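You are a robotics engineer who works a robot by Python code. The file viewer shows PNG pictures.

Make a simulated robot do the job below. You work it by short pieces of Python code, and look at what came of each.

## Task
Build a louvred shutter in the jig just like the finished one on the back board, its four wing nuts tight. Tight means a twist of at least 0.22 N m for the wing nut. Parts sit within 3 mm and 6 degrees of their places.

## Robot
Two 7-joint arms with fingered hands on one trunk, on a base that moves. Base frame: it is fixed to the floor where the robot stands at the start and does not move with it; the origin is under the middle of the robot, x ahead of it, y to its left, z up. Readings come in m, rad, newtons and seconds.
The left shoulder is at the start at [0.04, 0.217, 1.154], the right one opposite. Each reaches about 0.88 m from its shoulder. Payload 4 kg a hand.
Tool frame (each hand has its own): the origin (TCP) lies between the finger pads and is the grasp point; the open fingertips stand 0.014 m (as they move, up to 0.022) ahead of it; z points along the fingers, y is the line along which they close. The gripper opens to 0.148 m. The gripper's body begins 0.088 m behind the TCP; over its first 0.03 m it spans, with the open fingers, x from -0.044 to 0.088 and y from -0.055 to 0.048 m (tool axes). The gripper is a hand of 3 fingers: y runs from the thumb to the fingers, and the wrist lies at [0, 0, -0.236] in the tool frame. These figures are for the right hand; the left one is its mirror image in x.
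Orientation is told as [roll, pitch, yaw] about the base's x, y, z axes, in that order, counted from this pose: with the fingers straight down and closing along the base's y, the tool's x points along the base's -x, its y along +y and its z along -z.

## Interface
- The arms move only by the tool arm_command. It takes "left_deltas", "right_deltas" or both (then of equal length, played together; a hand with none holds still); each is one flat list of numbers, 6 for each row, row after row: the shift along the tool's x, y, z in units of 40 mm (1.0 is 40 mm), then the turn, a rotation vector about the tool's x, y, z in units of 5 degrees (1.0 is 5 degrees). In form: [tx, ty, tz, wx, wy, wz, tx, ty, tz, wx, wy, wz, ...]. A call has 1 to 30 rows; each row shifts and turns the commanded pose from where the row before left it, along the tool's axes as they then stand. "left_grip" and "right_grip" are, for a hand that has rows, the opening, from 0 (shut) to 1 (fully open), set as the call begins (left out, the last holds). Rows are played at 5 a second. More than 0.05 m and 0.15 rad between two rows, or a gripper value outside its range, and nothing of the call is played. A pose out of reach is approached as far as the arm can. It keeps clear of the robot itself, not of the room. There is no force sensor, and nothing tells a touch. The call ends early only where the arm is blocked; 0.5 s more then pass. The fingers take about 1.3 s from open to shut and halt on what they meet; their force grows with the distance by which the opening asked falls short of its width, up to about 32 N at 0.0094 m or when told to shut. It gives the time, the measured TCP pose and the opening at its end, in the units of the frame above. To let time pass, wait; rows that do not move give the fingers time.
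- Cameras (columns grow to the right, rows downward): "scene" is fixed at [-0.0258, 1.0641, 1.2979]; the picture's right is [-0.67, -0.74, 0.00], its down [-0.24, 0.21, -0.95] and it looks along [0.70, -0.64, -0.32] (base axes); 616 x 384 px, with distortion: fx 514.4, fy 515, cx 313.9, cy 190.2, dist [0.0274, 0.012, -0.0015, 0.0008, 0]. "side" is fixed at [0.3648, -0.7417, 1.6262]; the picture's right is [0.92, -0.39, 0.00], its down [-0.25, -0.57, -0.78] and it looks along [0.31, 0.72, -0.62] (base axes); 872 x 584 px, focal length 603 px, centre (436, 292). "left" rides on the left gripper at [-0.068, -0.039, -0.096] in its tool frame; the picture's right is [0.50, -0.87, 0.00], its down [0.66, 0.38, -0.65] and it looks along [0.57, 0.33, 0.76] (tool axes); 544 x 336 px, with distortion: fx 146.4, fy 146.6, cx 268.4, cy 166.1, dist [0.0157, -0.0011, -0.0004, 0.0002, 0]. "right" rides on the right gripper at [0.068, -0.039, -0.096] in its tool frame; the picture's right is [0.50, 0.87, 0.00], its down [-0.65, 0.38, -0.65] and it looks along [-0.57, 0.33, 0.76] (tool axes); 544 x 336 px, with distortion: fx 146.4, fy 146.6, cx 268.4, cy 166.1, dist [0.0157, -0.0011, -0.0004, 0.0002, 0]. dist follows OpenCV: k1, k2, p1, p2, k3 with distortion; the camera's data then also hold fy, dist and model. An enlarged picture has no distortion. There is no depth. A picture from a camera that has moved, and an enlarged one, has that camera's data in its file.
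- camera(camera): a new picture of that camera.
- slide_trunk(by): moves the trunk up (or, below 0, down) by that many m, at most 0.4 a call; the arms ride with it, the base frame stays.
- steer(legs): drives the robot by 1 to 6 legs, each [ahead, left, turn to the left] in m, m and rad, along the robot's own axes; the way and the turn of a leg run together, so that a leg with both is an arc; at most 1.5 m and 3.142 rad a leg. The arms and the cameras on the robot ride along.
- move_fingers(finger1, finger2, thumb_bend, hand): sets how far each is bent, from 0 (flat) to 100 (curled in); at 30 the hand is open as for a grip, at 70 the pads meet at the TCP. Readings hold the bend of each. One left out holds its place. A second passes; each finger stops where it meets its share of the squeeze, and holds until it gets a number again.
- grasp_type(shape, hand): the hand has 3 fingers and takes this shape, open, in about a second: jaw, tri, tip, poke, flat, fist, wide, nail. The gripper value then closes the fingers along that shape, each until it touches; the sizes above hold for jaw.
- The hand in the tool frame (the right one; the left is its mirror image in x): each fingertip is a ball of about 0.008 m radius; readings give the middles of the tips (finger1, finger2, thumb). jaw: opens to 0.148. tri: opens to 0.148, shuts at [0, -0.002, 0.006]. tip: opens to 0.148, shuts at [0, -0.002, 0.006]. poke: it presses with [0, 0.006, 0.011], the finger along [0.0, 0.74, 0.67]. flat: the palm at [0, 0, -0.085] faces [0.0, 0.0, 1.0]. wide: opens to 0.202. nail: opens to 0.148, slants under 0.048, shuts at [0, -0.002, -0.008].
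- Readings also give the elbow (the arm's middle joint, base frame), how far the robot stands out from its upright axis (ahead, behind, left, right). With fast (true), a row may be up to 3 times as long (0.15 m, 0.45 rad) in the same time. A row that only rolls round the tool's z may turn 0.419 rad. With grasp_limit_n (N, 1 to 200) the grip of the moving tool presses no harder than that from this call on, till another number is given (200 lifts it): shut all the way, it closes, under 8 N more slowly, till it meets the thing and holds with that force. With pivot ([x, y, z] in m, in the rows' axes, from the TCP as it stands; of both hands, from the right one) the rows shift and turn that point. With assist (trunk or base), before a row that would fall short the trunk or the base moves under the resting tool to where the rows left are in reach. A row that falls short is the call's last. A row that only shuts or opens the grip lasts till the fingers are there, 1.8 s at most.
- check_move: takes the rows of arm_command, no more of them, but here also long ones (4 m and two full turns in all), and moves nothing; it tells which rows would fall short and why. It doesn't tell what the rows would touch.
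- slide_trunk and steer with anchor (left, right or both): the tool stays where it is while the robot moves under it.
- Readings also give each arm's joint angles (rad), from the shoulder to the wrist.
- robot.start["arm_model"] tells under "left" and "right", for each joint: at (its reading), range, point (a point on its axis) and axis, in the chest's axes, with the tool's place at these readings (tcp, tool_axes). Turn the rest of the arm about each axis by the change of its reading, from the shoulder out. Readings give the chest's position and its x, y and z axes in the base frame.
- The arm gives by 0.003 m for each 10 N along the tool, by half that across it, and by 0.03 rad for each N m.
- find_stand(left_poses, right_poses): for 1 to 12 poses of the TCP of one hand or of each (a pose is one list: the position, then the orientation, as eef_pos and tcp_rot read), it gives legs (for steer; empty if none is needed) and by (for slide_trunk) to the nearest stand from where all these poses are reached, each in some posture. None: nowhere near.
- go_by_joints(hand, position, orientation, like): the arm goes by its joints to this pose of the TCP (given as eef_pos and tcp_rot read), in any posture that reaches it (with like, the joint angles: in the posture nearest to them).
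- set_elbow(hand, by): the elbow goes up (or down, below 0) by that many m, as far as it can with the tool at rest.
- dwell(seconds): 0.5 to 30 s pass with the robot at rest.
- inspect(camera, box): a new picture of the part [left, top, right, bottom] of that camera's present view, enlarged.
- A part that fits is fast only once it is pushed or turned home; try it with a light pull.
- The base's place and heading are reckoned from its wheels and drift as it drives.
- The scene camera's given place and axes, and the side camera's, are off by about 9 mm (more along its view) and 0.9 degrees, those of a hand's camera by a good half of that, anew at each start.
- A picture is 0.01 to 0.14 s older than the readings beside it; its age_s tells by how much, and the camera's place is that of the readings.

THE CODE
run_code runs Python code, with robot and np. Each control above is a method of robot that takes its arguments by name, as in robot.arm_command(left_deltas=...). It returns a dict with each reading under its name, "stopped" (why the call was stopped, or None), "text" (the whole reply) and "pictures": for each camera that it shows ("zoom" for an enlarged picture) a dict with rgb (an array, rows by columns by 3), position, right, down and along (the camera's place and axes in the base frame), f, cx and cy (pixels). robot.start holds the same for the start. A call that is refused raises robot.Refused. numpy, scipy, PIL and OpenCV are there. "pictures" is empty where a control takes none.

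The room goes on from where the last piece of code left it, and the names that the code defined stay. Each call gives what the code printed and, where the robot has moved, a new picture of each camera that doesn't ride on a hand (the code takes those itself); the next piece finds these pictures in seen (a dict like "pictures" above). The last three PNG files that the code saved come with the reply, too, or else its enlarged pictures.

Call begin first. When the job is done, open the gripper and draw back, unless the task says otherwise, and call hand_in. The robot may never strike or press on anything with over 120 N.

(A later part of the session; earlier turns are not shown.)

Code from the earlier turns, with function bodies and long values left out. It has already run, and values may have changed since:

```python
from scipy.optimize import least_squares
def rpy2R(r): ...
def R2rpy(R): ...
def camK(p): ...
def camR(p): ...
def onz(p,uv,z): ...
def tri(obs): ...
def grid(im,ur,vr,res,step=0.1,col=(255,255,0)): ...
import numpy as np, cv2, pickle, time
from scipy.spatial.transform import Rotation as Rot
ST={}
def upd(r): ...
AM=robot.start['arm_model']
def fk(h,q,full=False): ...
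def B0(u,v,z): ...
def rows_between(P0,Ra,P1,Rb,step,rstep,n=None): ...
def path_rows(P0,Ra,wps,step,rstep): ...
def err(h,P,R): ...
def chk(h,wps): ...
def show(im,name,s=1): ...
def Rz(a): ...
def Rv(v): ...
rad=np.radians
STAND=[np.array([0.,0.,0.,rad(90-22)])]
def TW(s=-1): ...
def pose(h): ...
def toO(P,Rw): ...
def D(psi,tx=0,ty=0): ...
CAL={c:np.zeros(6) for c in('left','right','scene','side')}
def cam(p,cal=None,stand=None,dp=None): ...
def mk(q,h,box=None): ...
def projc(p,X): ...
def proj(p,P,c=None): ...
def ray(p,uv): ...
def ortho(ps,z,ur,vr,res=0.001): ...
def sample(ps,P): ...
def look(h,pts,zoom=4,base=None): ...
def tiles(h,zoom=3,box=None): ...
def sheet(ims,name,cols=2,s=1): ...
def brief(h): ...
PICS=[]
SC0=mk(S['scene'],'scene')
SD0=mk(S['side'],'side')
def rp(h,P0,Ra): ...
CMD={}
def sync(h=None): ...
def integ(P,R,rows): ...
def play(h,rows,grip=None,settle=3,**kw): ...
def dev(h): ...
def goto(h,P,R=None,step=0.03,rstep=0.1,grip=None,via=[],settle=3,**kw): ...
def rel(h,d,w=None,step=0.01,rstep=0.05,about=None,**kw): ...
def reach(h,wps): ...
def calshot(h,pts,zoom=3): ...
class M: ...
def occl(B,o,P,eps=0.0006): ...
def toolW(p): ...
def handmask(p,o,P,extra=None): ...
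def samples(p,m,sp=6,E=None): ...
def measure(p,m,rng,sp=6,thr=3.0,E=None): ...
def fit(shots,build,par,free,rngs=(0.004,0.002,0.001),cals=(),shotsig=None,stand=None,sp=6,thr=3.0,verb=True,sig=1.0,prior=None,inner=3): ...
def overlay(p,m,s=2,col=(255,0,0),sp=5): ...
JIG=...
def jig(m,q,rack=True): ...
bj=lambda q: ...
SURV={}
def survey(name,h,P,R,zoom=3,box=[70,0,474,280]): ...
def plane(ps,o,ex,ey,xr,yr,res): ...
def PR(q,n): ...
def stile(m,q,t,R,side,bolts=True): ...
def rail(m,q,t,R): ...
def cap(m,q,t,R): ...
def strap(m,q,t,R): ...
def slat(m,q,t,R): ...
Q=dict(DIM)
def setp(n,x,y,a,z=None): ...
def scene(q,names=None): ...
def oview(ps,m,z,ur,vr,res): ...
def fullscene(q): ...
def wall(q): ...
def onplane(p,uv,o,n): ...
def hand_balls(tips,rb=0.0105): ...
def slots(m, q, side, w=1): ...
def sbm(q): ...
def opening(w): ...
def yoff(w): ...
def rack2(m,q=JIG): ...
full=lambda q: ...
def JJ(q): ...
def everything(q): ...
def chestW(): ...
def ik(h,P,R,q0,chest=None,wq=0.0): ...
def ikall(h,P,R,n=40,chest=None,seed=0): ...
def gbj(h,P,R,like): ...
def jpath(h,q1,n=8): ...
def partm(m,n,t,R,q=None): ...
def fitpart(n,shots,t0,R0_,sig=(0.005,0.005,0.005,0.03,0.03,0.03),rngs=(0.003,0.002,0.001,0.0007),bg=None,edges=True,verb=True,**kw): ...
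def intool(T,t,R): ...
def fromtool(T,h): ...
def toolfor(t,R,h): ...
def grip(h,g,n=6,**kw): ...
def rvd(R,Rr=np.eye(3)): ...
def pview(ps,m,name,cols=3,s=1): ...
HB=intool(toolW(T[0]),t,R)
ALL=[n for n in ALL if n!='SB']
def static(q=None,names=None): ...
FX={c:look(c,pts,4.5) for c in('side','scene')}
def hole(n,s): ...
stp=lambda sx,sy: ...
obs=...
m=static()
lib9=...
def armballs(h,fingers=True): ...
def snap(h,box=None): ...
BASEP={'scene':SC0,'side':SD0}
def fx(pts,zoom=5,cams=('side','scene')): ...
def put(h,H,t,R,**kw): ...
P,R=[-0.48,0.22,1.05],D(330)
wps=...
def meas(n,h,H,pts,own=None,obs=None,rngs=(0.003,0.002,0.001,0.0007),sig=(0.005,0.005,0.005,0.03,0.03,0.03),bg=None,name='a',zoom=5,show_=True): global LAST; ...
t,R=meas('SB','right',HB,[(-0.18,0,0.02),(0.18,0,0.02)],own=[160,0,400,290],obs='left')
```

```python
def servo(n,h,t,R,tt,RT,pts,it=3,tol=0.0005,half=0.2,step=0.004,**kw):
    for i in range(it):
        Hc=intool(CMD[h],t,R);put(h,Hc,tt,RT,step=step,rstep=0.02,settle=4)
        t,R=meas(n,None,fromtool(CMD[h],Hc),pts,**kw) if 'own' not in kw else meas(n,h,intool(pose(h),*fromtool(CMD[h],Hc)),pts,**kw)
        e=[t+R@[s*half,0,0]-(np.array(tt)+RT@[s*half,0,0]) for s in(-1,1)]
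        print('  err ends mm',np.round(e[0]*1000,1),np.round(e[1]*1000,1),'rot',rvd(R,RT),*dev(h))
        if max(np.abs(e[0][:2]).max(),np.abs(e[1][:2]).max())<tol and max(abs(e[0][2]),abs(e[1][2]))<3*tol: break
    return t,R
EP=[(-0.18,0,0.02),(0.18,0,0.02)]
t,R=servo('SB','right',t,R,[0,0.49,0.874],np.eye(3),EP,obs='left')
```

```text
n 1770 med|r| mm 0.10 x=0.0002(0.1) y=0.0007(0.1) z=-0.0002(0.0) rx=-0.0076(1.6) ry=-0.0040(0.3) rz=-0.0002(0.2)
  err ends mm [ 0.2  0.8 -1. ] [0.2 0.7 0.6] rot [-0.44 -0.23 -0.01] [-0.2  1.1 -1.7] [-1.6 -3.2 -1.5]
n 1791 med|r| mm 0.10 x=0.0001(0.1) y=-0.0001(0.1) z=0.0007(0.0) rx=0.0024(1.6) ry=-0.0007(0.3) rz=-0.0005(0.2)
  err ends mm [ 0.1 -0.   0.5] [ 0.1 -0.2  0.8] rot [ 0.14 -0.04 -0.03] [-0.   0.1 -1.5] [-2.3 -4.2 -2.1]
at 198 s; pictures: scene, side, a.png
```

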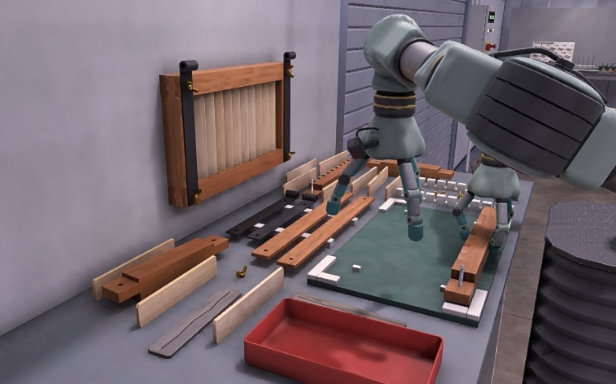

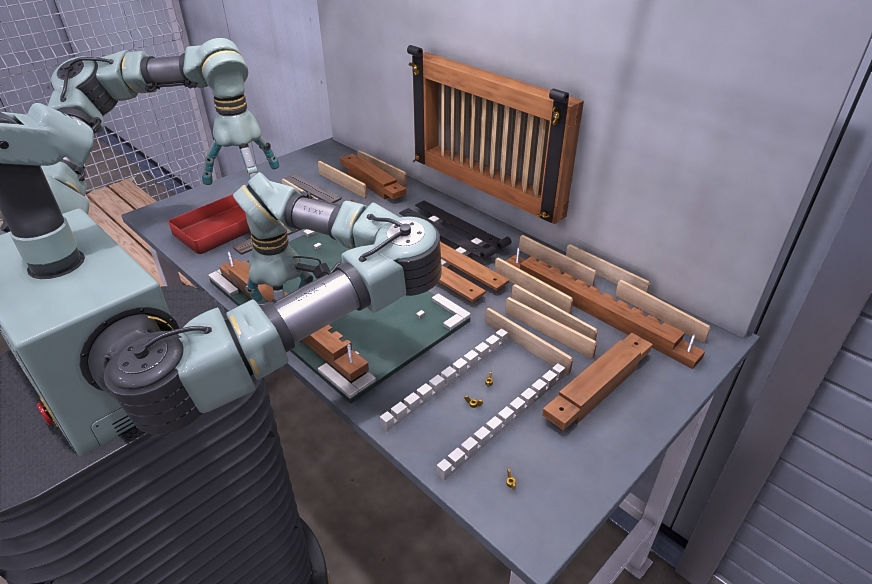

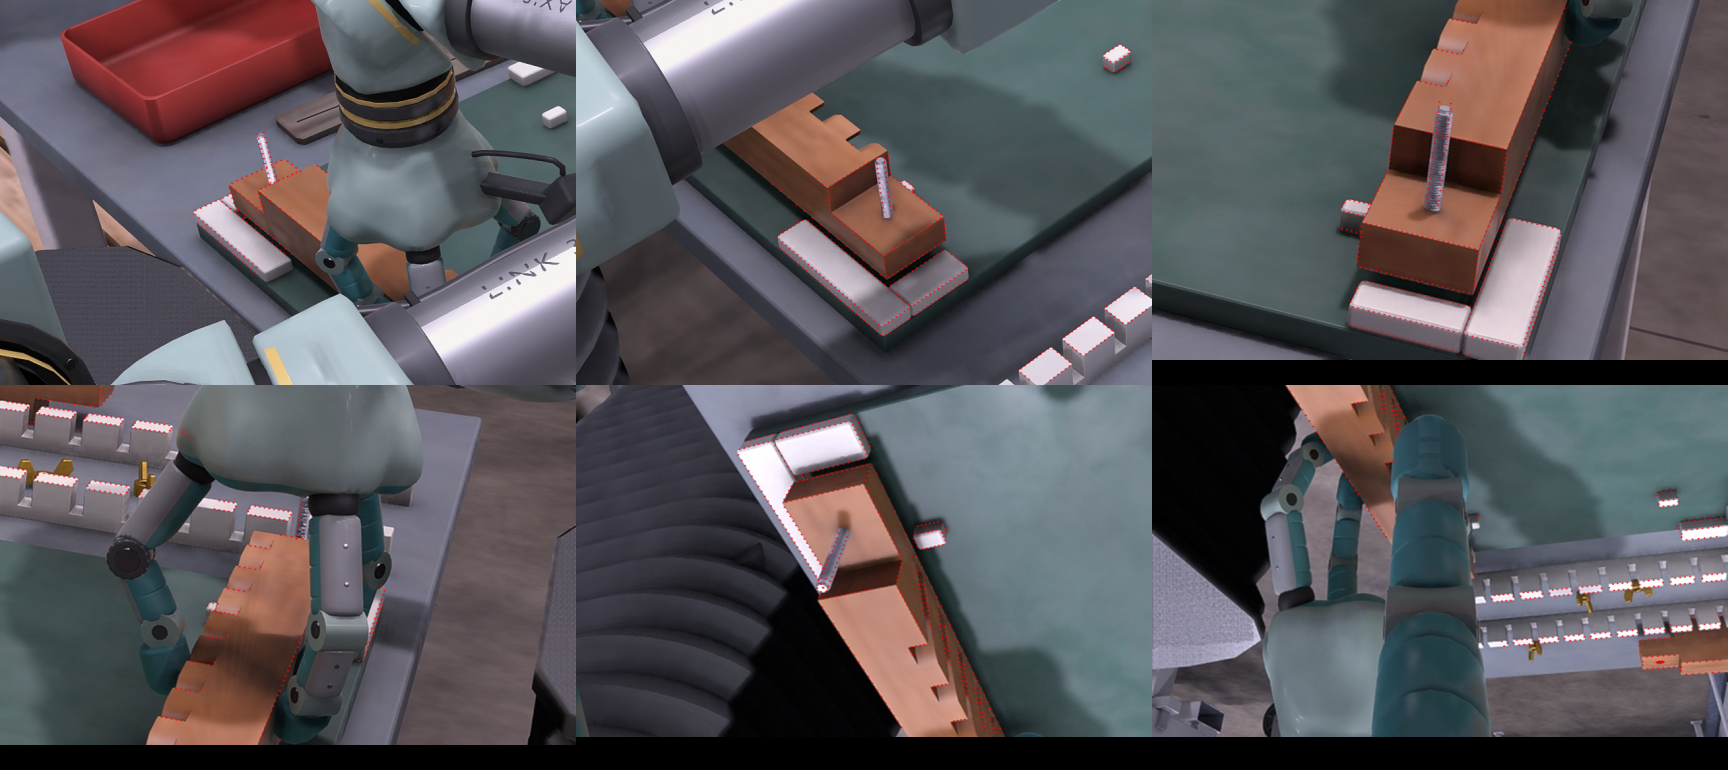

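```python
Hc=intool(CMD['right'],t,R)
rel('right',[0,0,-0.0125],step=0.002,settle=4)
t,R=meas('SB',None,fromtool(CMD['right'],Hc),EP,obs='left')
print(t,rvd(R),dev('right'),ST['right_fingertips'])
```

```text
n 1658 med|r| mm 0.11 x=-0.0004(0.1) y=-0.0001(0.1) z=-0.0004(0.0) rx=-0.0023(1.7) ry=0.0004(0.3) rz=0.0001(0.2)
[-0.0003  0.4897  0.8617] [ 0.01 -0.02 -0.02] (array([-0.9,  0.9, -1.5]), array([-2.3, -4.2, -2.1])) [[0.0226, 0.0147, 0.0047], [-0.0243, 0.0144, 0.0053], [-0.0004, -0.0361, 0.0063]]
at 200 s; pictures: scene, side, a.png
```

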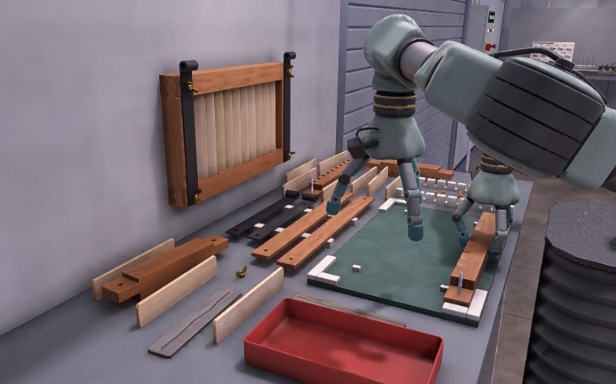

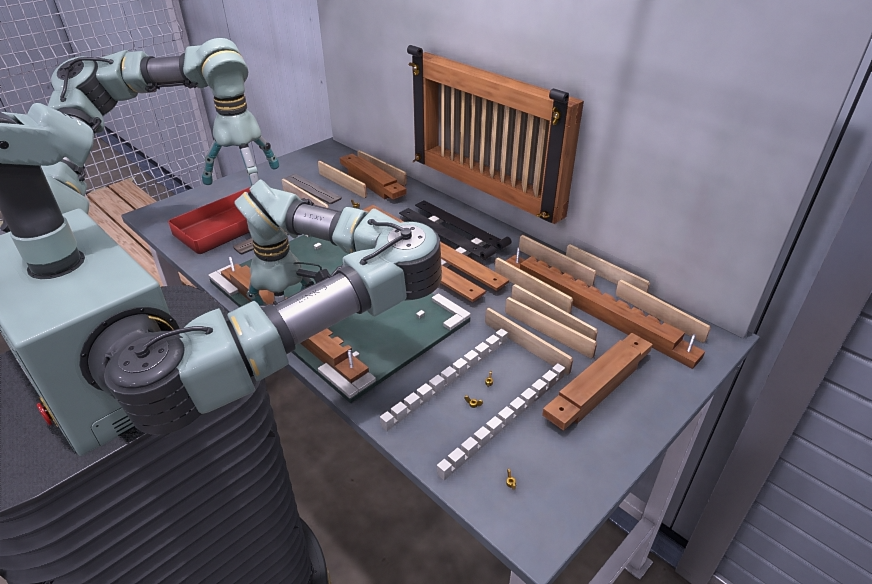

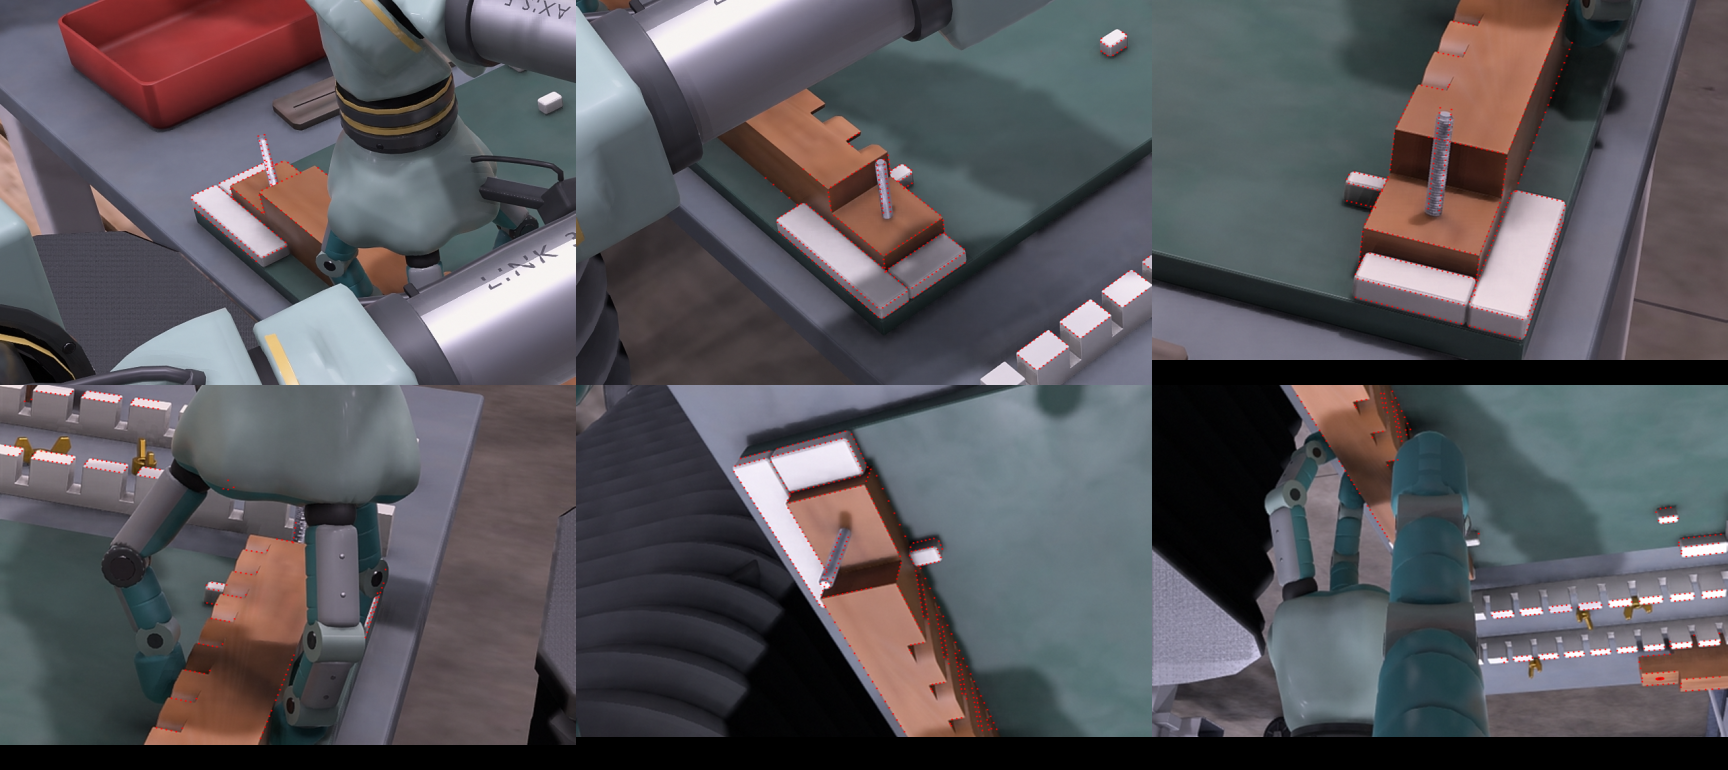

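```python
grip('right',opening(0.06))
rel('right',[0,0,0.08],step=0.015)
goto('right',[0.25,0.62,1.05],D(270),grip=1)
t,R=meas('SB',None,(t,R),EP+[(0,0,0.02)],obs='left',sig=(.003,.003,.001,.003,.003,.01))
print(t,rvd(R))
def setpose(n,t,R):
    Q[n+'x'],Q[n+'y'],Q[n+'z']=t;a=np.arctan2(R[1,0],R[0,0]);Q[n+'a']=a
    w=Rot.from_matrix(Rz(-a)@R).as_rotvec();Q[n+'rx'],Q[n+'ry']=w[:2]
    if n not in ALL: ALL.append(n)
setpose('SB',t,R)
Q['br']=0.0028;Q['bz']=0.060
Q['L8a']=rad(-.7);Q['L8y']=0.787;Q['L8x']=-0.367
fit([FX['side'],FX['scene'],SURV['l1'],SURV['l2']],lambda q:scene(q,['L8']),Q,dict(L8x=.005,L8y=.005,L8a=.03),rngs=(0.003,0.002,0.001))
```

```text
grip 0.0852 [[0.0447, 0.0247, 0.0069], [-0.0429, 0.0249, 0.0058], [-0.0001, -0.0508, 0.0058]] [ 0.1  0.1 -1.9] [-0.3 -2.2  0.8]
n 2555 med|r| mm 0.11 x=0.0000(0.1) y=0.0000(0.0) z=-0.0000(0.0) rx=-0.0035(1.2) ry=-0.0000(0.2) rz=0.0002(0.2)
[-0.0003  0.4898  0.8617] [-0.2  -0.02 -0.01]
n 797 med|r| mm 0.07 L8x=-0.3663(0.1) L8y=0.7862(0.0) L8a=-0.0088(0.3)
at 208 s; pictures: scene, side, a.png
```

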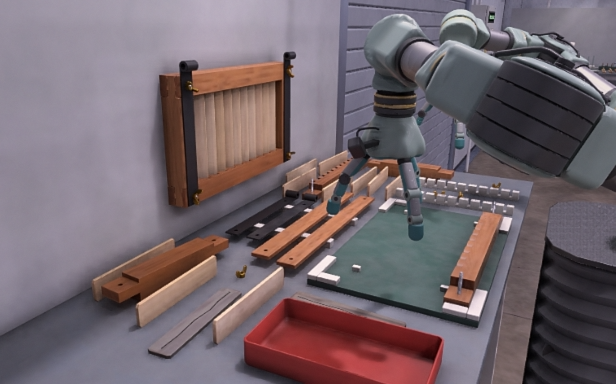

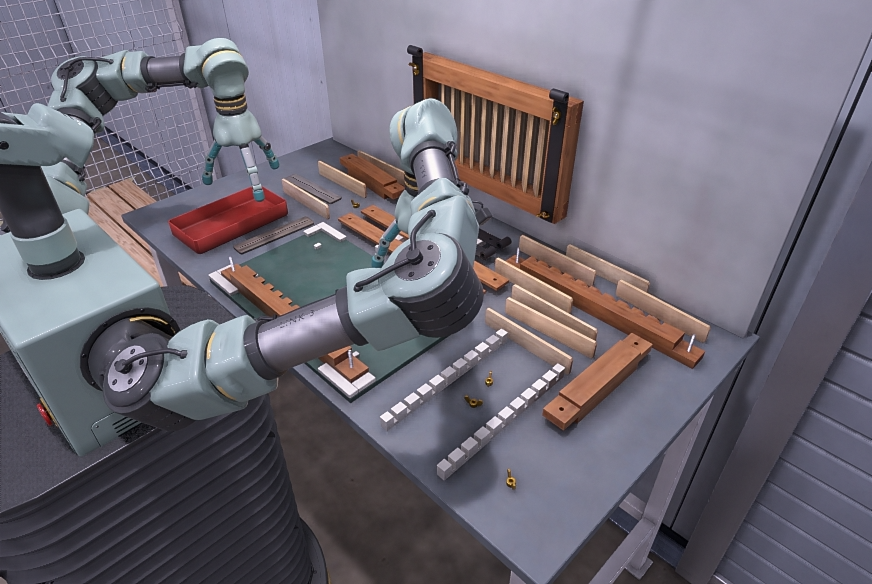

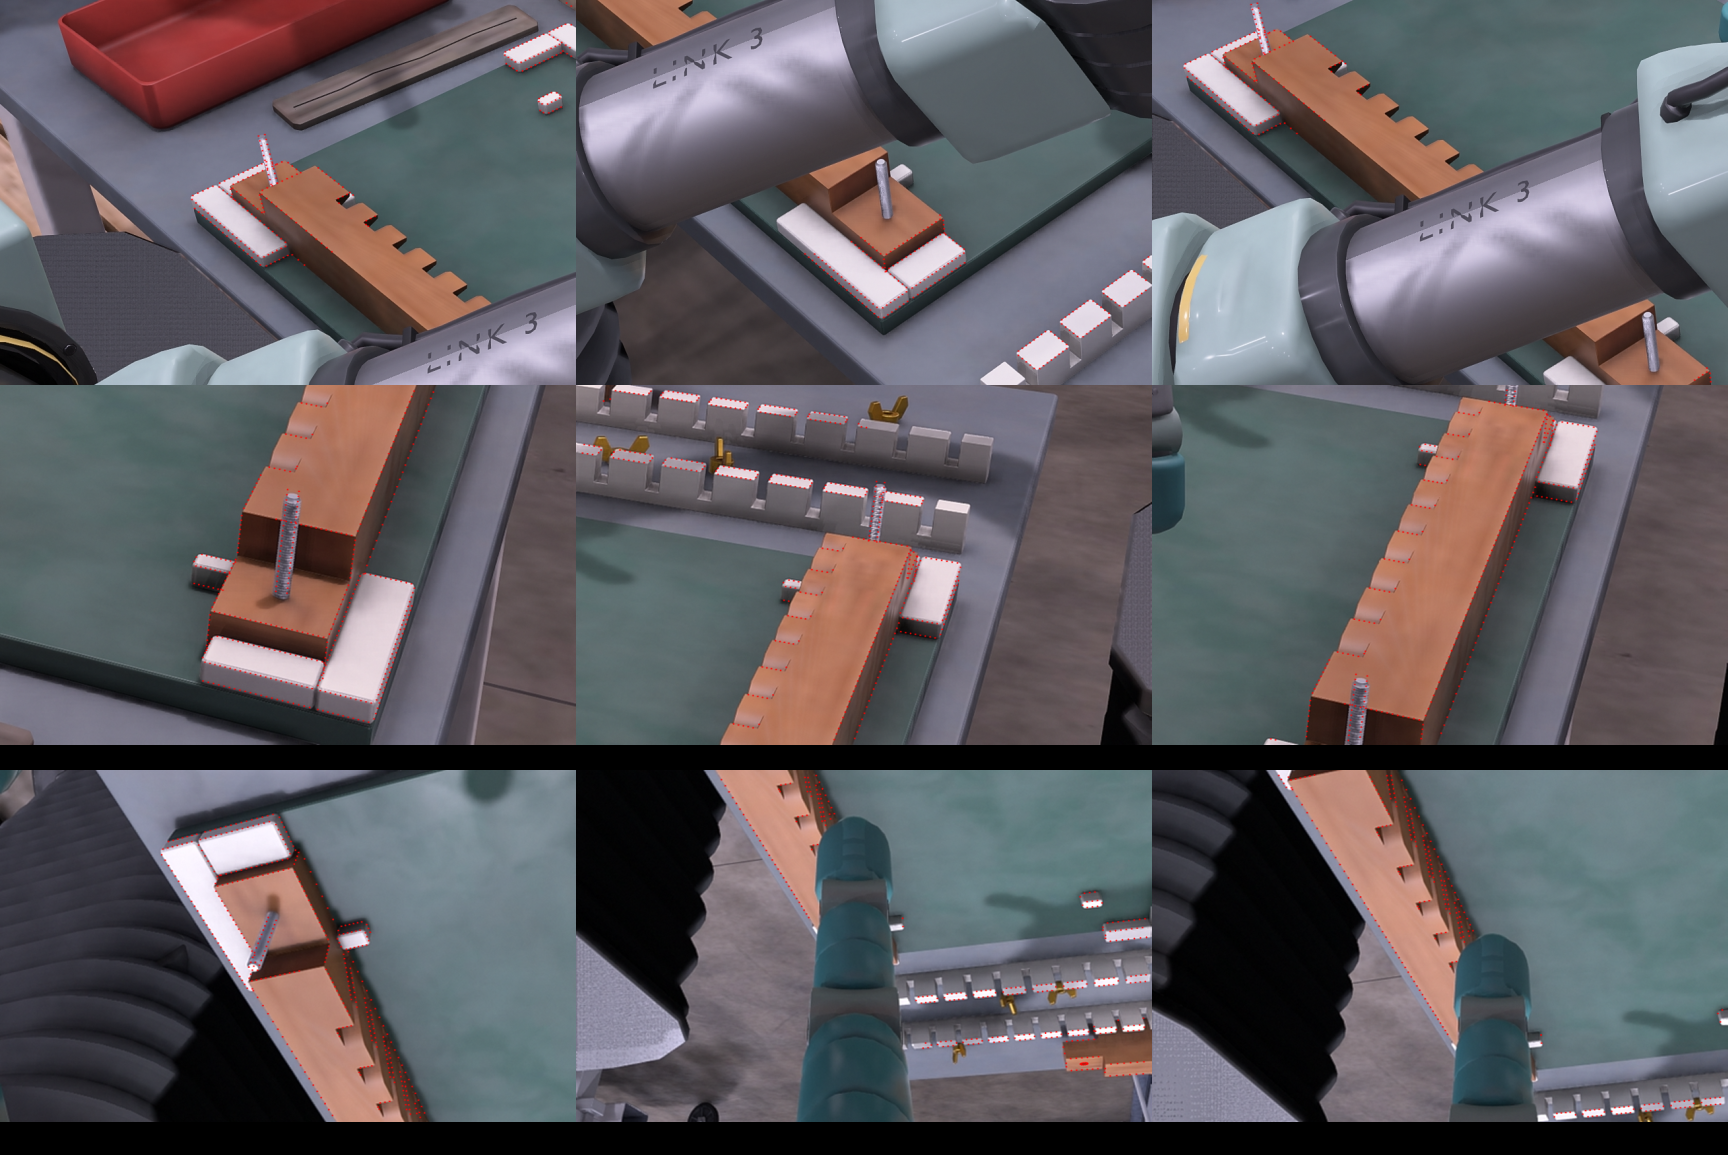

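```python
lib10=r'''
def baseW():
    R,t=TW();x,y,h=ST['robot x, y, heading'];p=R@np.array([x,y,0])+t
    return p[0],p[1],np.degrees(h+STAND[-1][3])-90
def support(th):
    th=rad(th);return 0.135*abs(np.cos(th))+0.07*abs(np.sin(th))+0.1
def chest_at(u,v,th,z=None):
    z=chestW()[0][2] if z is None else z
    R=Rz(rad(th+90));return np.array([u,v,z])+R@[0.007,0,0],R
def drive(u,v,th):
    assert v+support(th)<0.418 and abs(u)<0.34
    u0,v0,t0=baseW();legs=[]
    def tr(du,dv,a):
        d=Rz(rad(a+90)).T@[du,dv,0];legs.append([float(d[0]),float(d[1]),0.])
    vs=0.14
    if abs(th-t0)>1.5:
        if v0>vs+0.005: tr(0,vs-v0,t0);v0=vs
        legs.append([0.,0.,float(rad(th-t0))]);t0=th
    if abs(u-u0)>0.003 and abs(u-u0)>0.1 and max(v,v0)+support(th)>0.405:
        vm=0.40-support(th);tr(u-u0,vm-v0,t0) if v0<=vm else (tr(0,vm-v0,t0),tr(u-u0,0,t0));u0=u;v0=vm
    if np.hypot(u-u0,v-v0)>0.003: tr(u-u0,v-v0,t0)
    if not legs: return
    hs={h:intool(pose(h),*CMD[h]) for h in CMD}
    r=upd(robot.steer(legs=legs));STAND.append(STAND[-1].copy())
    for h in hs: CMD[h]=fromtool(pose(h),hs[h])
    print('base',np.round(baseW(),3),r['stopped'],[l for l in r['text'].split('\n') if 'bump' in l])
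    return r
def locate(h='right',held=None,rngs=(0.010,0.007,0.004,0.0025,0.0015,0.001),name=None,box=[90,0,454,230]):
    T=tiles(h,3,box);m=static();k=len(STAND)-1;s0=STAND[k].copy();hs={a:intool(pose(a),*CMD[a]) for a in CMD};b0=np.array(baseW())
    if held:
        m2=partm(M(),held[0],*fromtool(pose(held[1]),held[2]));m.B+=[(c,R,hh+0.004) for c,R,hh in m2.B]
    n,e=fit([T],lambda q:m,{},{},rngs=rngs,stand=k,verb=False,sp=8)
    n,e=fit([T],lambda q:m,{},{},rngs=(0.001,),stand=k,verb=False,sp=8,shotsig=(0.0004,0.0008))
    for a in hs: CMD[a]=fromtool(pose(a),hs[a])
    print('locate n',n,'med %.2f'%(e*1000),'shift',np.round((np.array(baseW())-b0)*[1000,1000,1],2),'base',np.round(baseW(),4))
    if name: pview(T,m,name,3)
    return T
'''
exec(lib10)
print(baseW())
t_,R_=PR(Q,'SA')
RA=D(270+np.degrees(Q['SAa'])-180)
GA=t_+R_@[0.002,0,0.028]+RA[:,1]*yoff(0.04)
print(GA)
for st in ((0.28,0.19,65),(0.25,0.20,75),(0.3,0.175,55)):
    ch=chest_at(*st)
    for P,R in ((GA,RA),(GA+[0,0,0.12],RA),([0.2,0.68,1.0],D(270)),([0.2,0.68,1.0],D(90))):
        q,e,el=ik('right',P,R,np.array([1.9,0.9,-1.7,1.2,-1.9,2,0]),ch,wq=0.01);print(st,np.round(q,2),round(e,4),el)
q,e,el=ik('right',[0,0.72,0.89],D(90),np.array([1.9,0.4,-1.7,1.2,-1.9,2,-2]),wq=0.01);print(np.round(q,2),e)
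```

```text
(np.float64(0.008282869977237345), np.float64(0.14479770215270224), np.float64(-0.22660370575344757))
[0.3882 0.9436 0.8775]
(0.28, 0.19, 65) [ 0.38  1.97 -0.93  1.34 -1.47  1.41  0.14] 0.0 [0.5046 0.7055 1.2018]
(0.28, 0.19, 65) [ 2.96  1.46 -2.57  0.86 -2.86  2.68 -0.71] 0.039 [0.4535 0.7457 1.1378]
(0.28, 0.19, 65) [ 2.1   1.5  -1.54  2.25 -2.23  2.61  0.9 ] 0.0 [0.4413 0.7525 1.1149]
(0.28, 0.19, 65) [ 2.13  1.5  -1.57  2.25 -2.22  2.6  -2.24] 0.0001 [0.4418 0.7523 1.1156]
(0.25, 0.2, 75) [ 0.66  2.17 -1.47  1.37 -1.24  1.26 -0.01] 0.0 [0.4533 0.6983 1.2301]
(0.25, 0.2, 75) [ 0.74  2.25 -1.16  1.25 -1.57  1.77 -0.17] 0.0 [0.4703 0.6768 1.2458]
(0.25, 0.2, 75) [ 0.95  2.15 -0.63  2.37 -1.7   1.96  1.06] 0.0 [0.4782 0.6891 1.2117]
(0.25, 0.2, 75) [ 0.94  2.16 -0.62  2.37 -1.69  1.94 -2.08] 0.0 [0.4786 0.6872 1.2152]
(0.3, 0.175, 55) [ 1.66  1.47 -1.57  1.19 -2.27  2.03 -0.  ] 0.0 [0.5402 0.7102 1.0907]
(0.3, 0.175, 55) [ 2.31  1.35 -2.02  1.06 -2.5   2.42 -0.3 ] 0.0001 [0.52   0.713  1.1463]
(0.3, 0.175, 55) [ 2.14  1.2  -1.75  2.07 -2.02  2.24  1.04] 0.0 [0.4668 0.7251 1.166 ]
(0.3, 0.175, 55) [ 2.16  1.2  -1.78  2.07 -2.    2.22 -2.09] 0.0 [0.4678 0.7242 1.169 ]
[ 1.79  0.06 -1.85  1.12 -1.78  1.72 -2.67] 3.3237622776345055e-05
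at 208 s; pictures: none, as the robot has not moved
```

```python
RA=D(90+np.degrees(Q['SAa'])-180)
GA=t_+R_@[0.001,0,0.028]+RA[:,1]*yoff(0.04)
for st in ((0.33,0.168,45),(0.33,0.165,40),(0.33,0.175,52)):
    ch=chest_at(*st)
    for P,R in ((GA,RA),(GA+[0,0,0.08],RA),(GA+[0,-0.2,0.1],D(360))):
        q,e,el=ik('right',P,R,np.array([1.9,0.9,-1.9,1.0,-1.9,2,-2.5]),ch,wq=0.01);print(st,np.round(q,2),round(e,4),el)
```

```text
(0.33, 0.168, 45) [ 2.02  1.   -2.43  0.96 -1.58  1.58 -3.  ] 0.0091 [0.5179 0.7036 1.1594]
(0.33, 0.168, 45) [ 2.25  0.96 -2.57  1.02 -1.59  1.67 -3.  ] 0.0178 [0.5244 0.6892 1.2057]
(0.33, 0.168, 45) [ 2.1   1.37 -1.77  1.87 -2.24  2.34 -1.14] 0.0 [0.6374 0.6639 1.1313]
(0.33, 0.165, 40) [ 1.93  0.87 -2.33  0.9  -1.58  1.57 -3.  ] 0.0139 [0.5158 0.693  1.1547]
(0.33, 0.165, 40) [ 2.13  0.85 -2.45  0.95 -1.58  1.67 -3.  ] 0.0224 [0.5226 0.6794 1.2017]
(0.33, 0.165, 40) [ 2.08  1.23 -1.82  1.8  -2.13  2.21 -1.09] 0.0 [0.6391 0.6536 1.1519]
(0.33, 0.175, 52) [ 2.22  1.18 -2.57  1.06 -1.67  1.62 -3.  ] 0.0034 [0.5259 0.7174 1.1575]
(0.33, 0.175, 52) [ 2.42  1.18 -2.57  1.12 -1.83  1.82 -3.  ] 0.0138 [0.5381 0.7068 1.1849]
(0.33, 0.175, 52) [ 1.68  1.56 -1.24  1.96 -2.46  2.61 -1.29] 0.0001 [0.6295 0.6782 1.0981]
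at 208 s; pictures: none, as the robot has not moved
```

```python
def best(h,P,R,ch,seeds):
    rg=np.array(AM[h]['range']);out=[]
    for s in seeds:
        q,e,el=ik(h,P,R,np.array(s,float),ch,wq=0.002)
        if e<0.001: out.append((round(np.minimum(q-rg[:,0],rg[:,1]-q).min(),2),np.round(q,2),np.round(el,2)))
    return max(out,key=lambda o:o[0]) if out else None
for th in(50,60,70,85):
    for ub in(0.1,0.2,0.33):
        ch=chest_at(ub,0.41-support(th),th)
        print(th,ub,best('right',GA,RA,ch,[[1.9,0.9,-1.9,1.0,-1.9,2,-2.5],[1.9,0.9,-1.9,1.0,-1.9,2,2.5],[0.3,2.2,-0.5,1.0,-1.6,1.6,2.5],[0.3,2.2,-0.5,1.0,-1.6,1.6,-2.5]]))
```

```text
50 0.1 (np.float64(0.46), array([ 1.7 ,  1.46, -1.6 ,  0.67, -2.32,  2.02,  2.54]), array([0.38, 0.68, 1.09]))
50 0.2 (np.float64(0.25), array([-0.79,  2.19, -0.43,  0.9 , -0.63,  1.32,  2.75]), array([0.38, 0.7 , 1.21]))
50 0.33 (np.float64(0.03), array([-0.93,  2.36, -0.24,  0.94, -0.6 ,  1.29,  2.97]), array([0.43, 0.71, 1.21]))
60 0.1 (np.float64(0.55), array([-0.41,  2.02, -1.2 ,  0.84, -0.3 ,  1.35,  2.35]), array([0.29, 0.72, 1.2 ]))
60 0.2 (np.float64(0.38), array([-0.58,  2.19, -1.01,  1.08, -0.21,  1.18,  2.54]), array([0.33, 0.72, 1.24]))
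60 0.33 (np.float64(0.21), array([-0.74,  2.35, -0.75,  1.16, -0.22,  1.12,  2.8 ]), array([0.38, 0.72, 1.25]))
70 0.1 (np.float64(0.55), array([ 0.12,  2.02, -1.78,  0.92, -0.28,  1.29,  2.3 ]), array([0.27, 0.73, 1.21]))
70 0.2 (np.float64(0.03), array([ 1.2 ,  2.02, -1.42,  1.19, -1.9 ,  1.77,  2.97]), array([0.47, 0.69, 1.14]))
70 0.33 (np.float64(0.25), array([-0.61,  2.31, -1.15,  1.32,  0.08,  1.05,  2.56]), array([0.33, 0.73, 1.26]))
85 0.1 (np.float64(0.23), array([ 1.  ,  2.34, -2.1 ,  0.93, -1.01,  1.39,  2.49]), array([0.31, 0.71, 1.2 ]))
85 0.2 (np.float64(0.13), array([ 1.41,  2.42, -1.56,  1.26, -2.01,  1.83,  2.88]), array([0.45, 0.69, 1.12]))
85 0.33 (np.float64(0.03), array([ 0.97,  2.28, -1.56,  1.46, -1.51,  1.4 , -2.97]), array([0.51, 0.73, 1.21]))
at 208 s; pictures: none, as the robot has not moved
```

```python
goto('right',[0.25,0.62,1.05],D(170))
drive(0.13,0.168,52)
T=locate(name='a')
brief('right');brief('left')
```

```text
base [ 0.132  0.171 52.314] None []
locate n 1517 med 0.07 shift [-2.48 -0.37 -0.18] base [ 0.1293  0.1704 52.1365]
right [-0.0955  0.651   1.0496] y [-0.7412 -0.6713  0.    ] z [ 0.002  -0.0022 -1.    ] open 0.148 q [1.991, 0.764, -1.538, 1.7, -2.086, 2.337, 1.869]
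left [-0.396   0.2266  1.0308] y [ 0.9239 -0.3826  0.003 ] z [ 0.0032 -0.0002 -1.    ] open 0.1468 q [2.178, 0.878, -1.834, 1.81, -1.857, 2.08, 0.469]
at 217 s; pictures: scene, side, a.png
```

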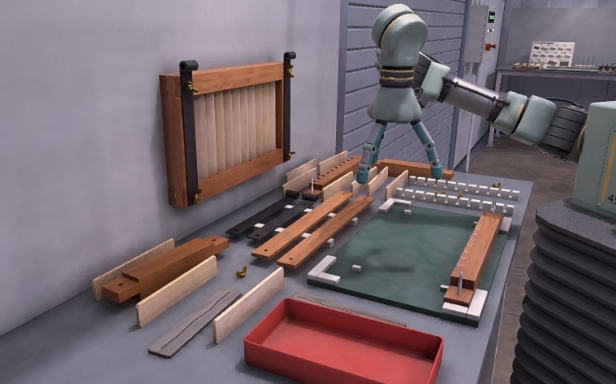

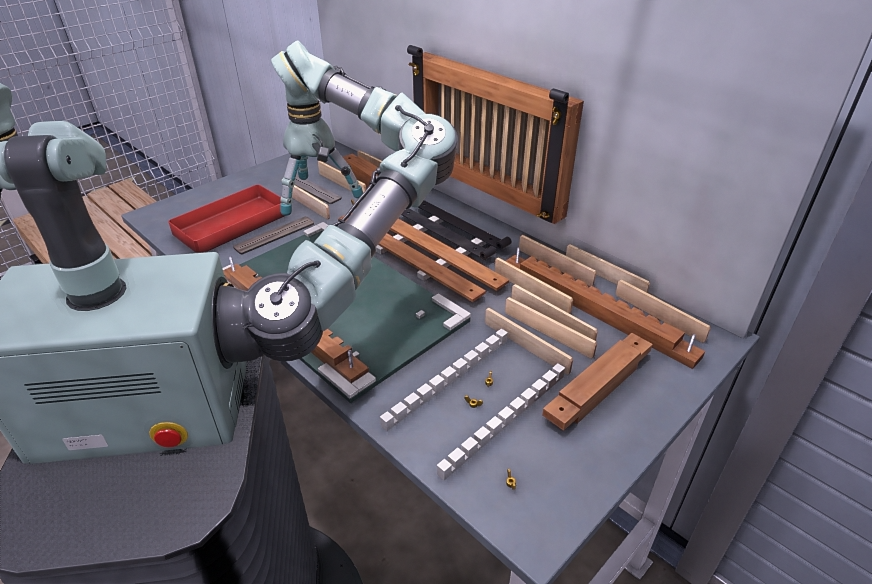

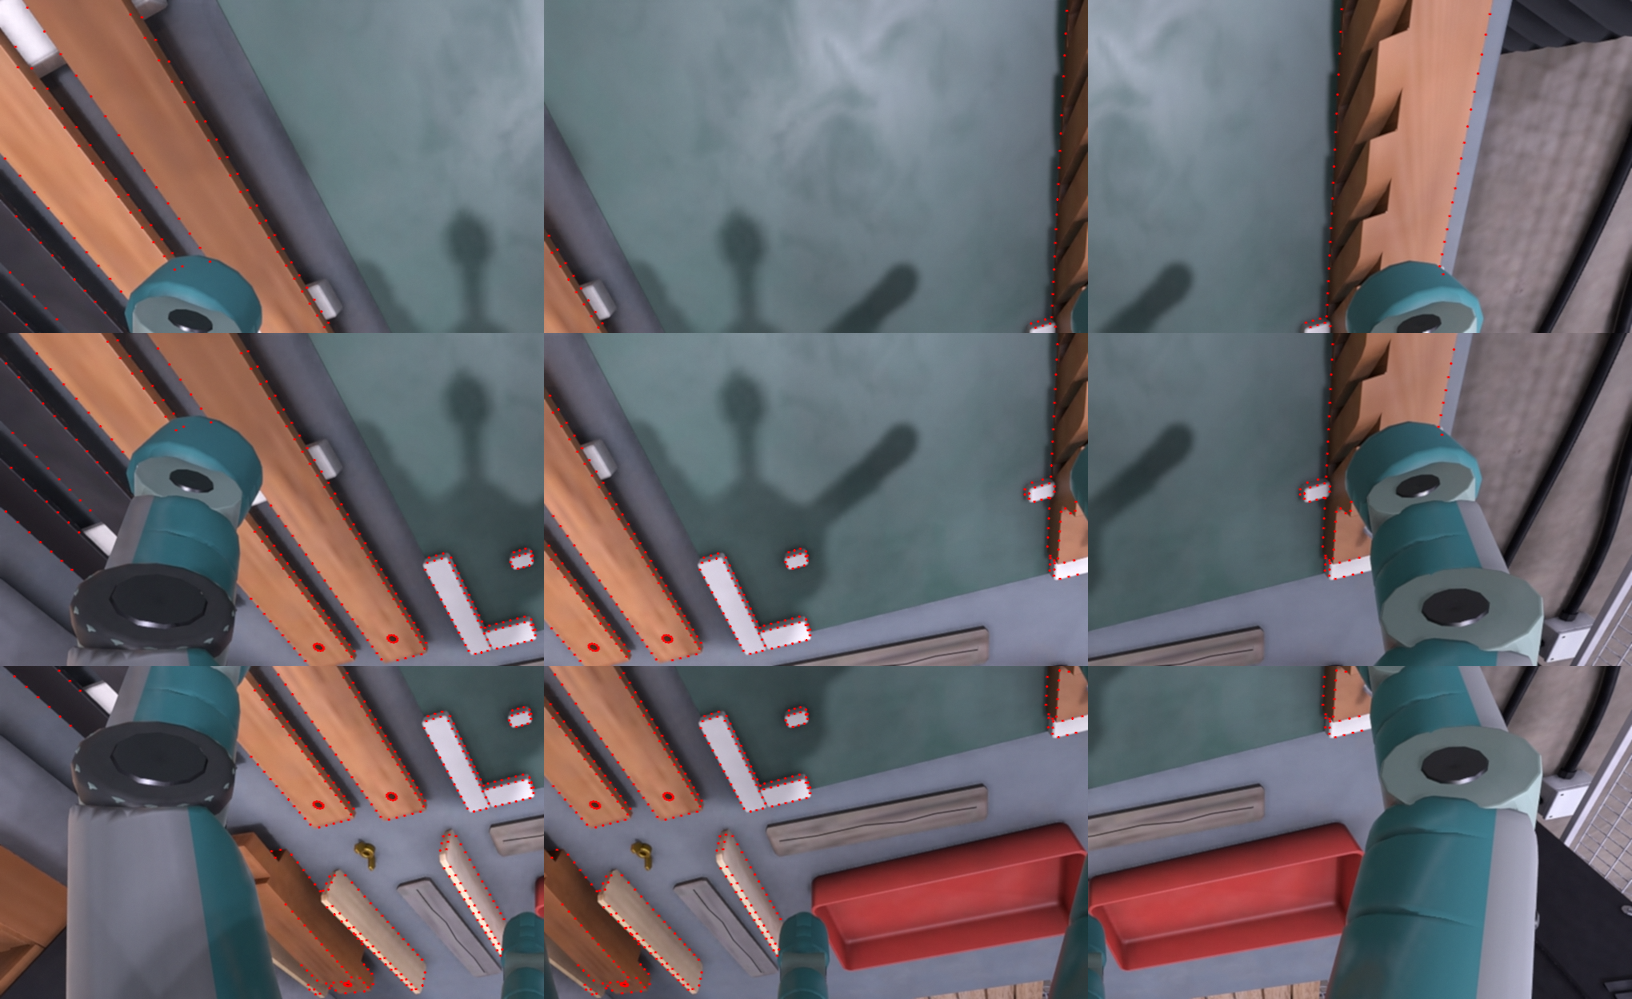

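```python
lib11=r'''
def tips_for(g,h='right'):
    r=(g*0.148+0.016)/2;s=1 if h=='right' else -1
    return [[s*.866*r,.5*r,.006],[-s*.866*r,.5*r,.006],[0,-r,.006]]
def obstacles(skip=()):
    out=[]
    for n in ALL:
        if n not in skip: out+=[(n,b) for b in scene(Q,[n]).B]
    I=np.eye(3)
    for n in('SA','SB'):
        if n in ALL and n not in skip:
            t,R=PR(Q,n)
            for s in(-1,1): out.append((n+'bolt',(t+R@[s*.198,0,.04],R,np.array([.003,.003,.021]))))
    out+=[('jig',b) for b in rack2(jig(M(),JIG)).B]
    out+=[('mat',(np.array([0,0.6,0.856]),I,np.array([.241,.151,.006]))),('bench',(np.array([0,0.76,0.83]),I,np.array([.66,.33,.02]))),
      ('wall',(np.array([0,1.179,1.2]),I,np.array([.66,.1,.4]))),('model',(np.array([0,1.05,1.075]),I,np.array([.222,.022,.132]))),
      ('tray',(np.array([-0.42,0.615,0.875]),I,np.array([.07,.14,.025])))]
    for s in(-1,1): out.append(('modelnuts',(np.array([s*.198,1.02,1.09]),I,np.array([.022,.018,.15]))))
    return out
def clear(P,R,g,h='right',skip=(),top=4,tips=None):
    b=hand_balls(tips_for(g,h) if tips is None else tips,0.0088);s=1 if h=='right' else -1
    b=np.vstack([b,[[s*0.075,-0.043,-0.105,0.022],[0,0,-0.17,0.04],[0,0,-0.236,0.062]]]);C=b[:,:3]@R.T+np.array(P);res={}
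    for n,(c,Rb,hh) in obstacles(skip):
        d=np.abs((C-c)@Rb)-hh;sd=np.linalg.norm(np.maximum(d,0),axis=1)+np.minimum(d.max(1),0)-b[:,3]
        res[n]=min(res.get(n,9),sd.min())
    return [(n,round(float(v)*1000,1)) for n,v in sorted(res.items(),key=lambda a:a[1])[:top]]
def go(h,wps,**kw):
    ok,t=reach(h,wps)
    if not ok: raise Exception(t)
    return goto(h,*wps[-1],via=wps[:-1],**kw)
'''
exec(lib11)
print(clear(GA,RA,opening(0.052)))
go('right',[([0.12,0.75,1.03],D(170)),([0.30,0.86,1.0],D(120)),(GA+[0,0,0.08],RA)],grip=opening(0.052),settle=4)
brief('right');print(dev('right'),ST['right_elbow'])
print(reach('right',[(GA,RA)]))
T=locate(rngs=(0.003,0.002,0.001),name='a')
```

```text
[('SA', 4.3), ('L5', 13.5), ('bench', 13.7), ('L4', 14.6)]
Traceback (most recent call last):
  File "code51", line 35, in <module>
    go('right',[([0.12,0.75,1.03],D(170)),([0.30,0.86,1.0],D(120)),(GA+[0,0,0.08],RA)],grip=opening(0.052),settle=4)
    ~~^^^^^^^^^^^^^^^^^^^^^^^^^^^^^^^^^^^^^^^^^^^^^^^^^^^^^^^^^^^^^^^^^^^^^^^^^^^^^^^^^^^^^^^^^^^^^^^^^^^^^^^^^^^^^^
Exception: right hand would fall short: row 5, 6, 7, 8 (row 5: joint 1, 6 at its end (1 is at the shoulder); short by 0.005 m and 0.017 rad; another posture of the arm reaches the last pose; with assist the robot looks for a place from which the rows are in reach)
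at 217 s; pictures: scene, side
```

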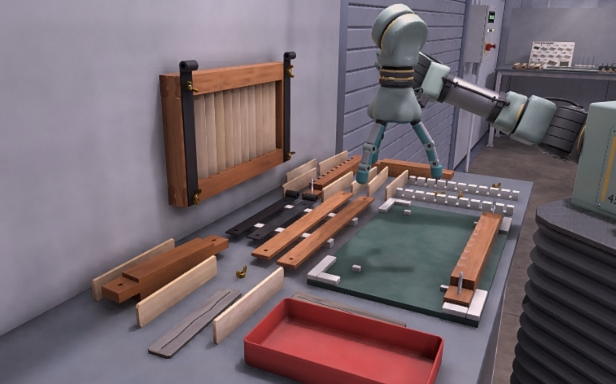

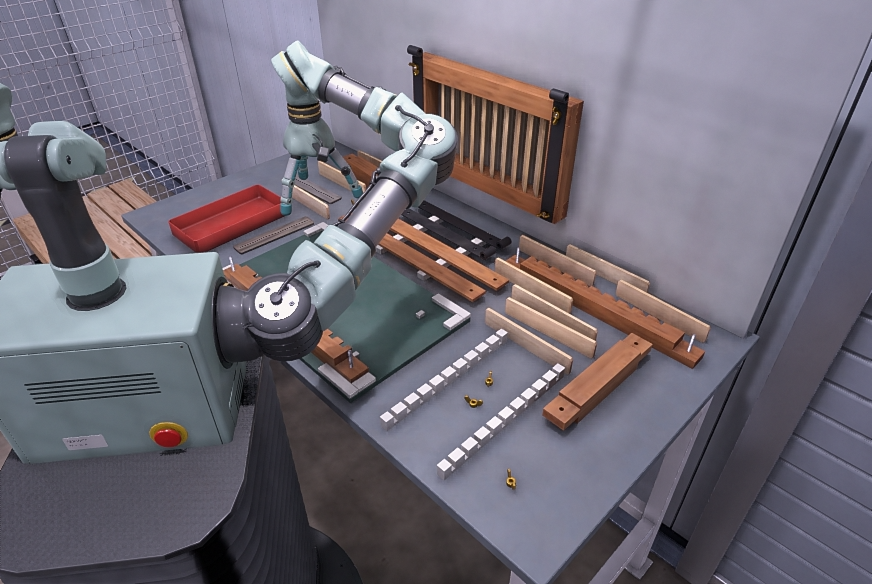

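```python
def trunk(z,anchor='both'):
    by=z-chestW()[0][2]
    if anchor:
        r=upd(robot.slide_trunk(by=float(by),anchor=anchor))
    else: r=upd(robot.slide_trunk(by=float(by)))
    for h in CMD:
        if anchor not in('both',h): CMD[h]=(CMD[h][0]+[0,0,by],CMD[h][1])
    print('trunk',chestW()[0],r['stopped'],*[dev(h)[0] for h in CMD])
trunk(1.20)
wps=[([0.12,0.78,1.0],D(170)),([0.30,0.88,0.98],D(120)),(GA+[0,0,0.08],RA)]
print(chk('right',wps+[(GA,RA),(GA+[0,0,0.08],RA)]))
```

```text
trunk [0.1253 0.1749 1.1967] None [-0.9 -2.8 -2.8] [-2.2  2.8 -2.6]
every row is in reach
right fingertips at the last pose, as now bent (base frame): [[1.04, 0.081, 0.951], [1.094, -0.05, 0.95], [0.953, -0.032, 0.95]]
at 219 s; pictures: scene, side
```

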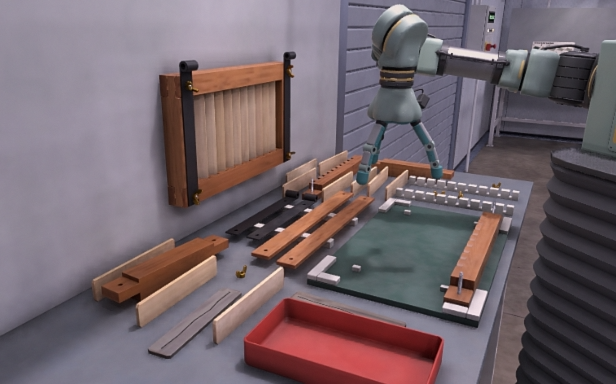

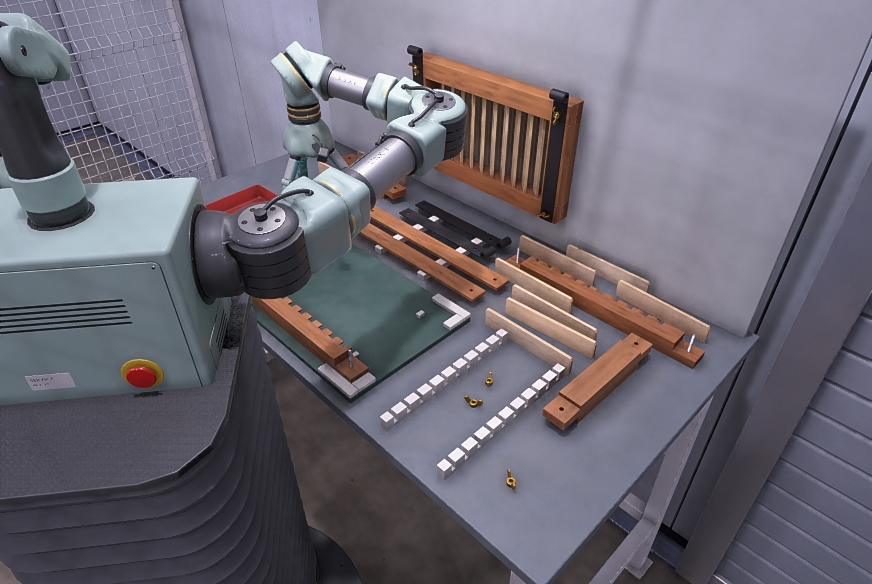

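```python
sync()
go('right',wps,grip=opening(0.052),settle=4)
brief('right');print(dev('right'),ST['right_elbow'])
T=locate(rngs=(0.003,0.002,0.001),name='a')
```

```text
right [0.3901 0.9606 0.9567] y [-0.0108  0.9999  0.001 ] z [ 0.001  0.001 -1.   ] open 0.0747 q [1.422, 1.539, -1.417, 0.838, -2.19, 1.906, 2.728]
(array([ 1. , -1.6, -0.8]), array([ 1. , -1. ,  0.3])) [0.7791, -0.1319, 1.1969]
locate n 1498 med 0.08 shift [1.47 0.3  0.07] base [ 0.1308  0.1707 52.2102]
at 226 s; pictures: scene, side, a.png
```

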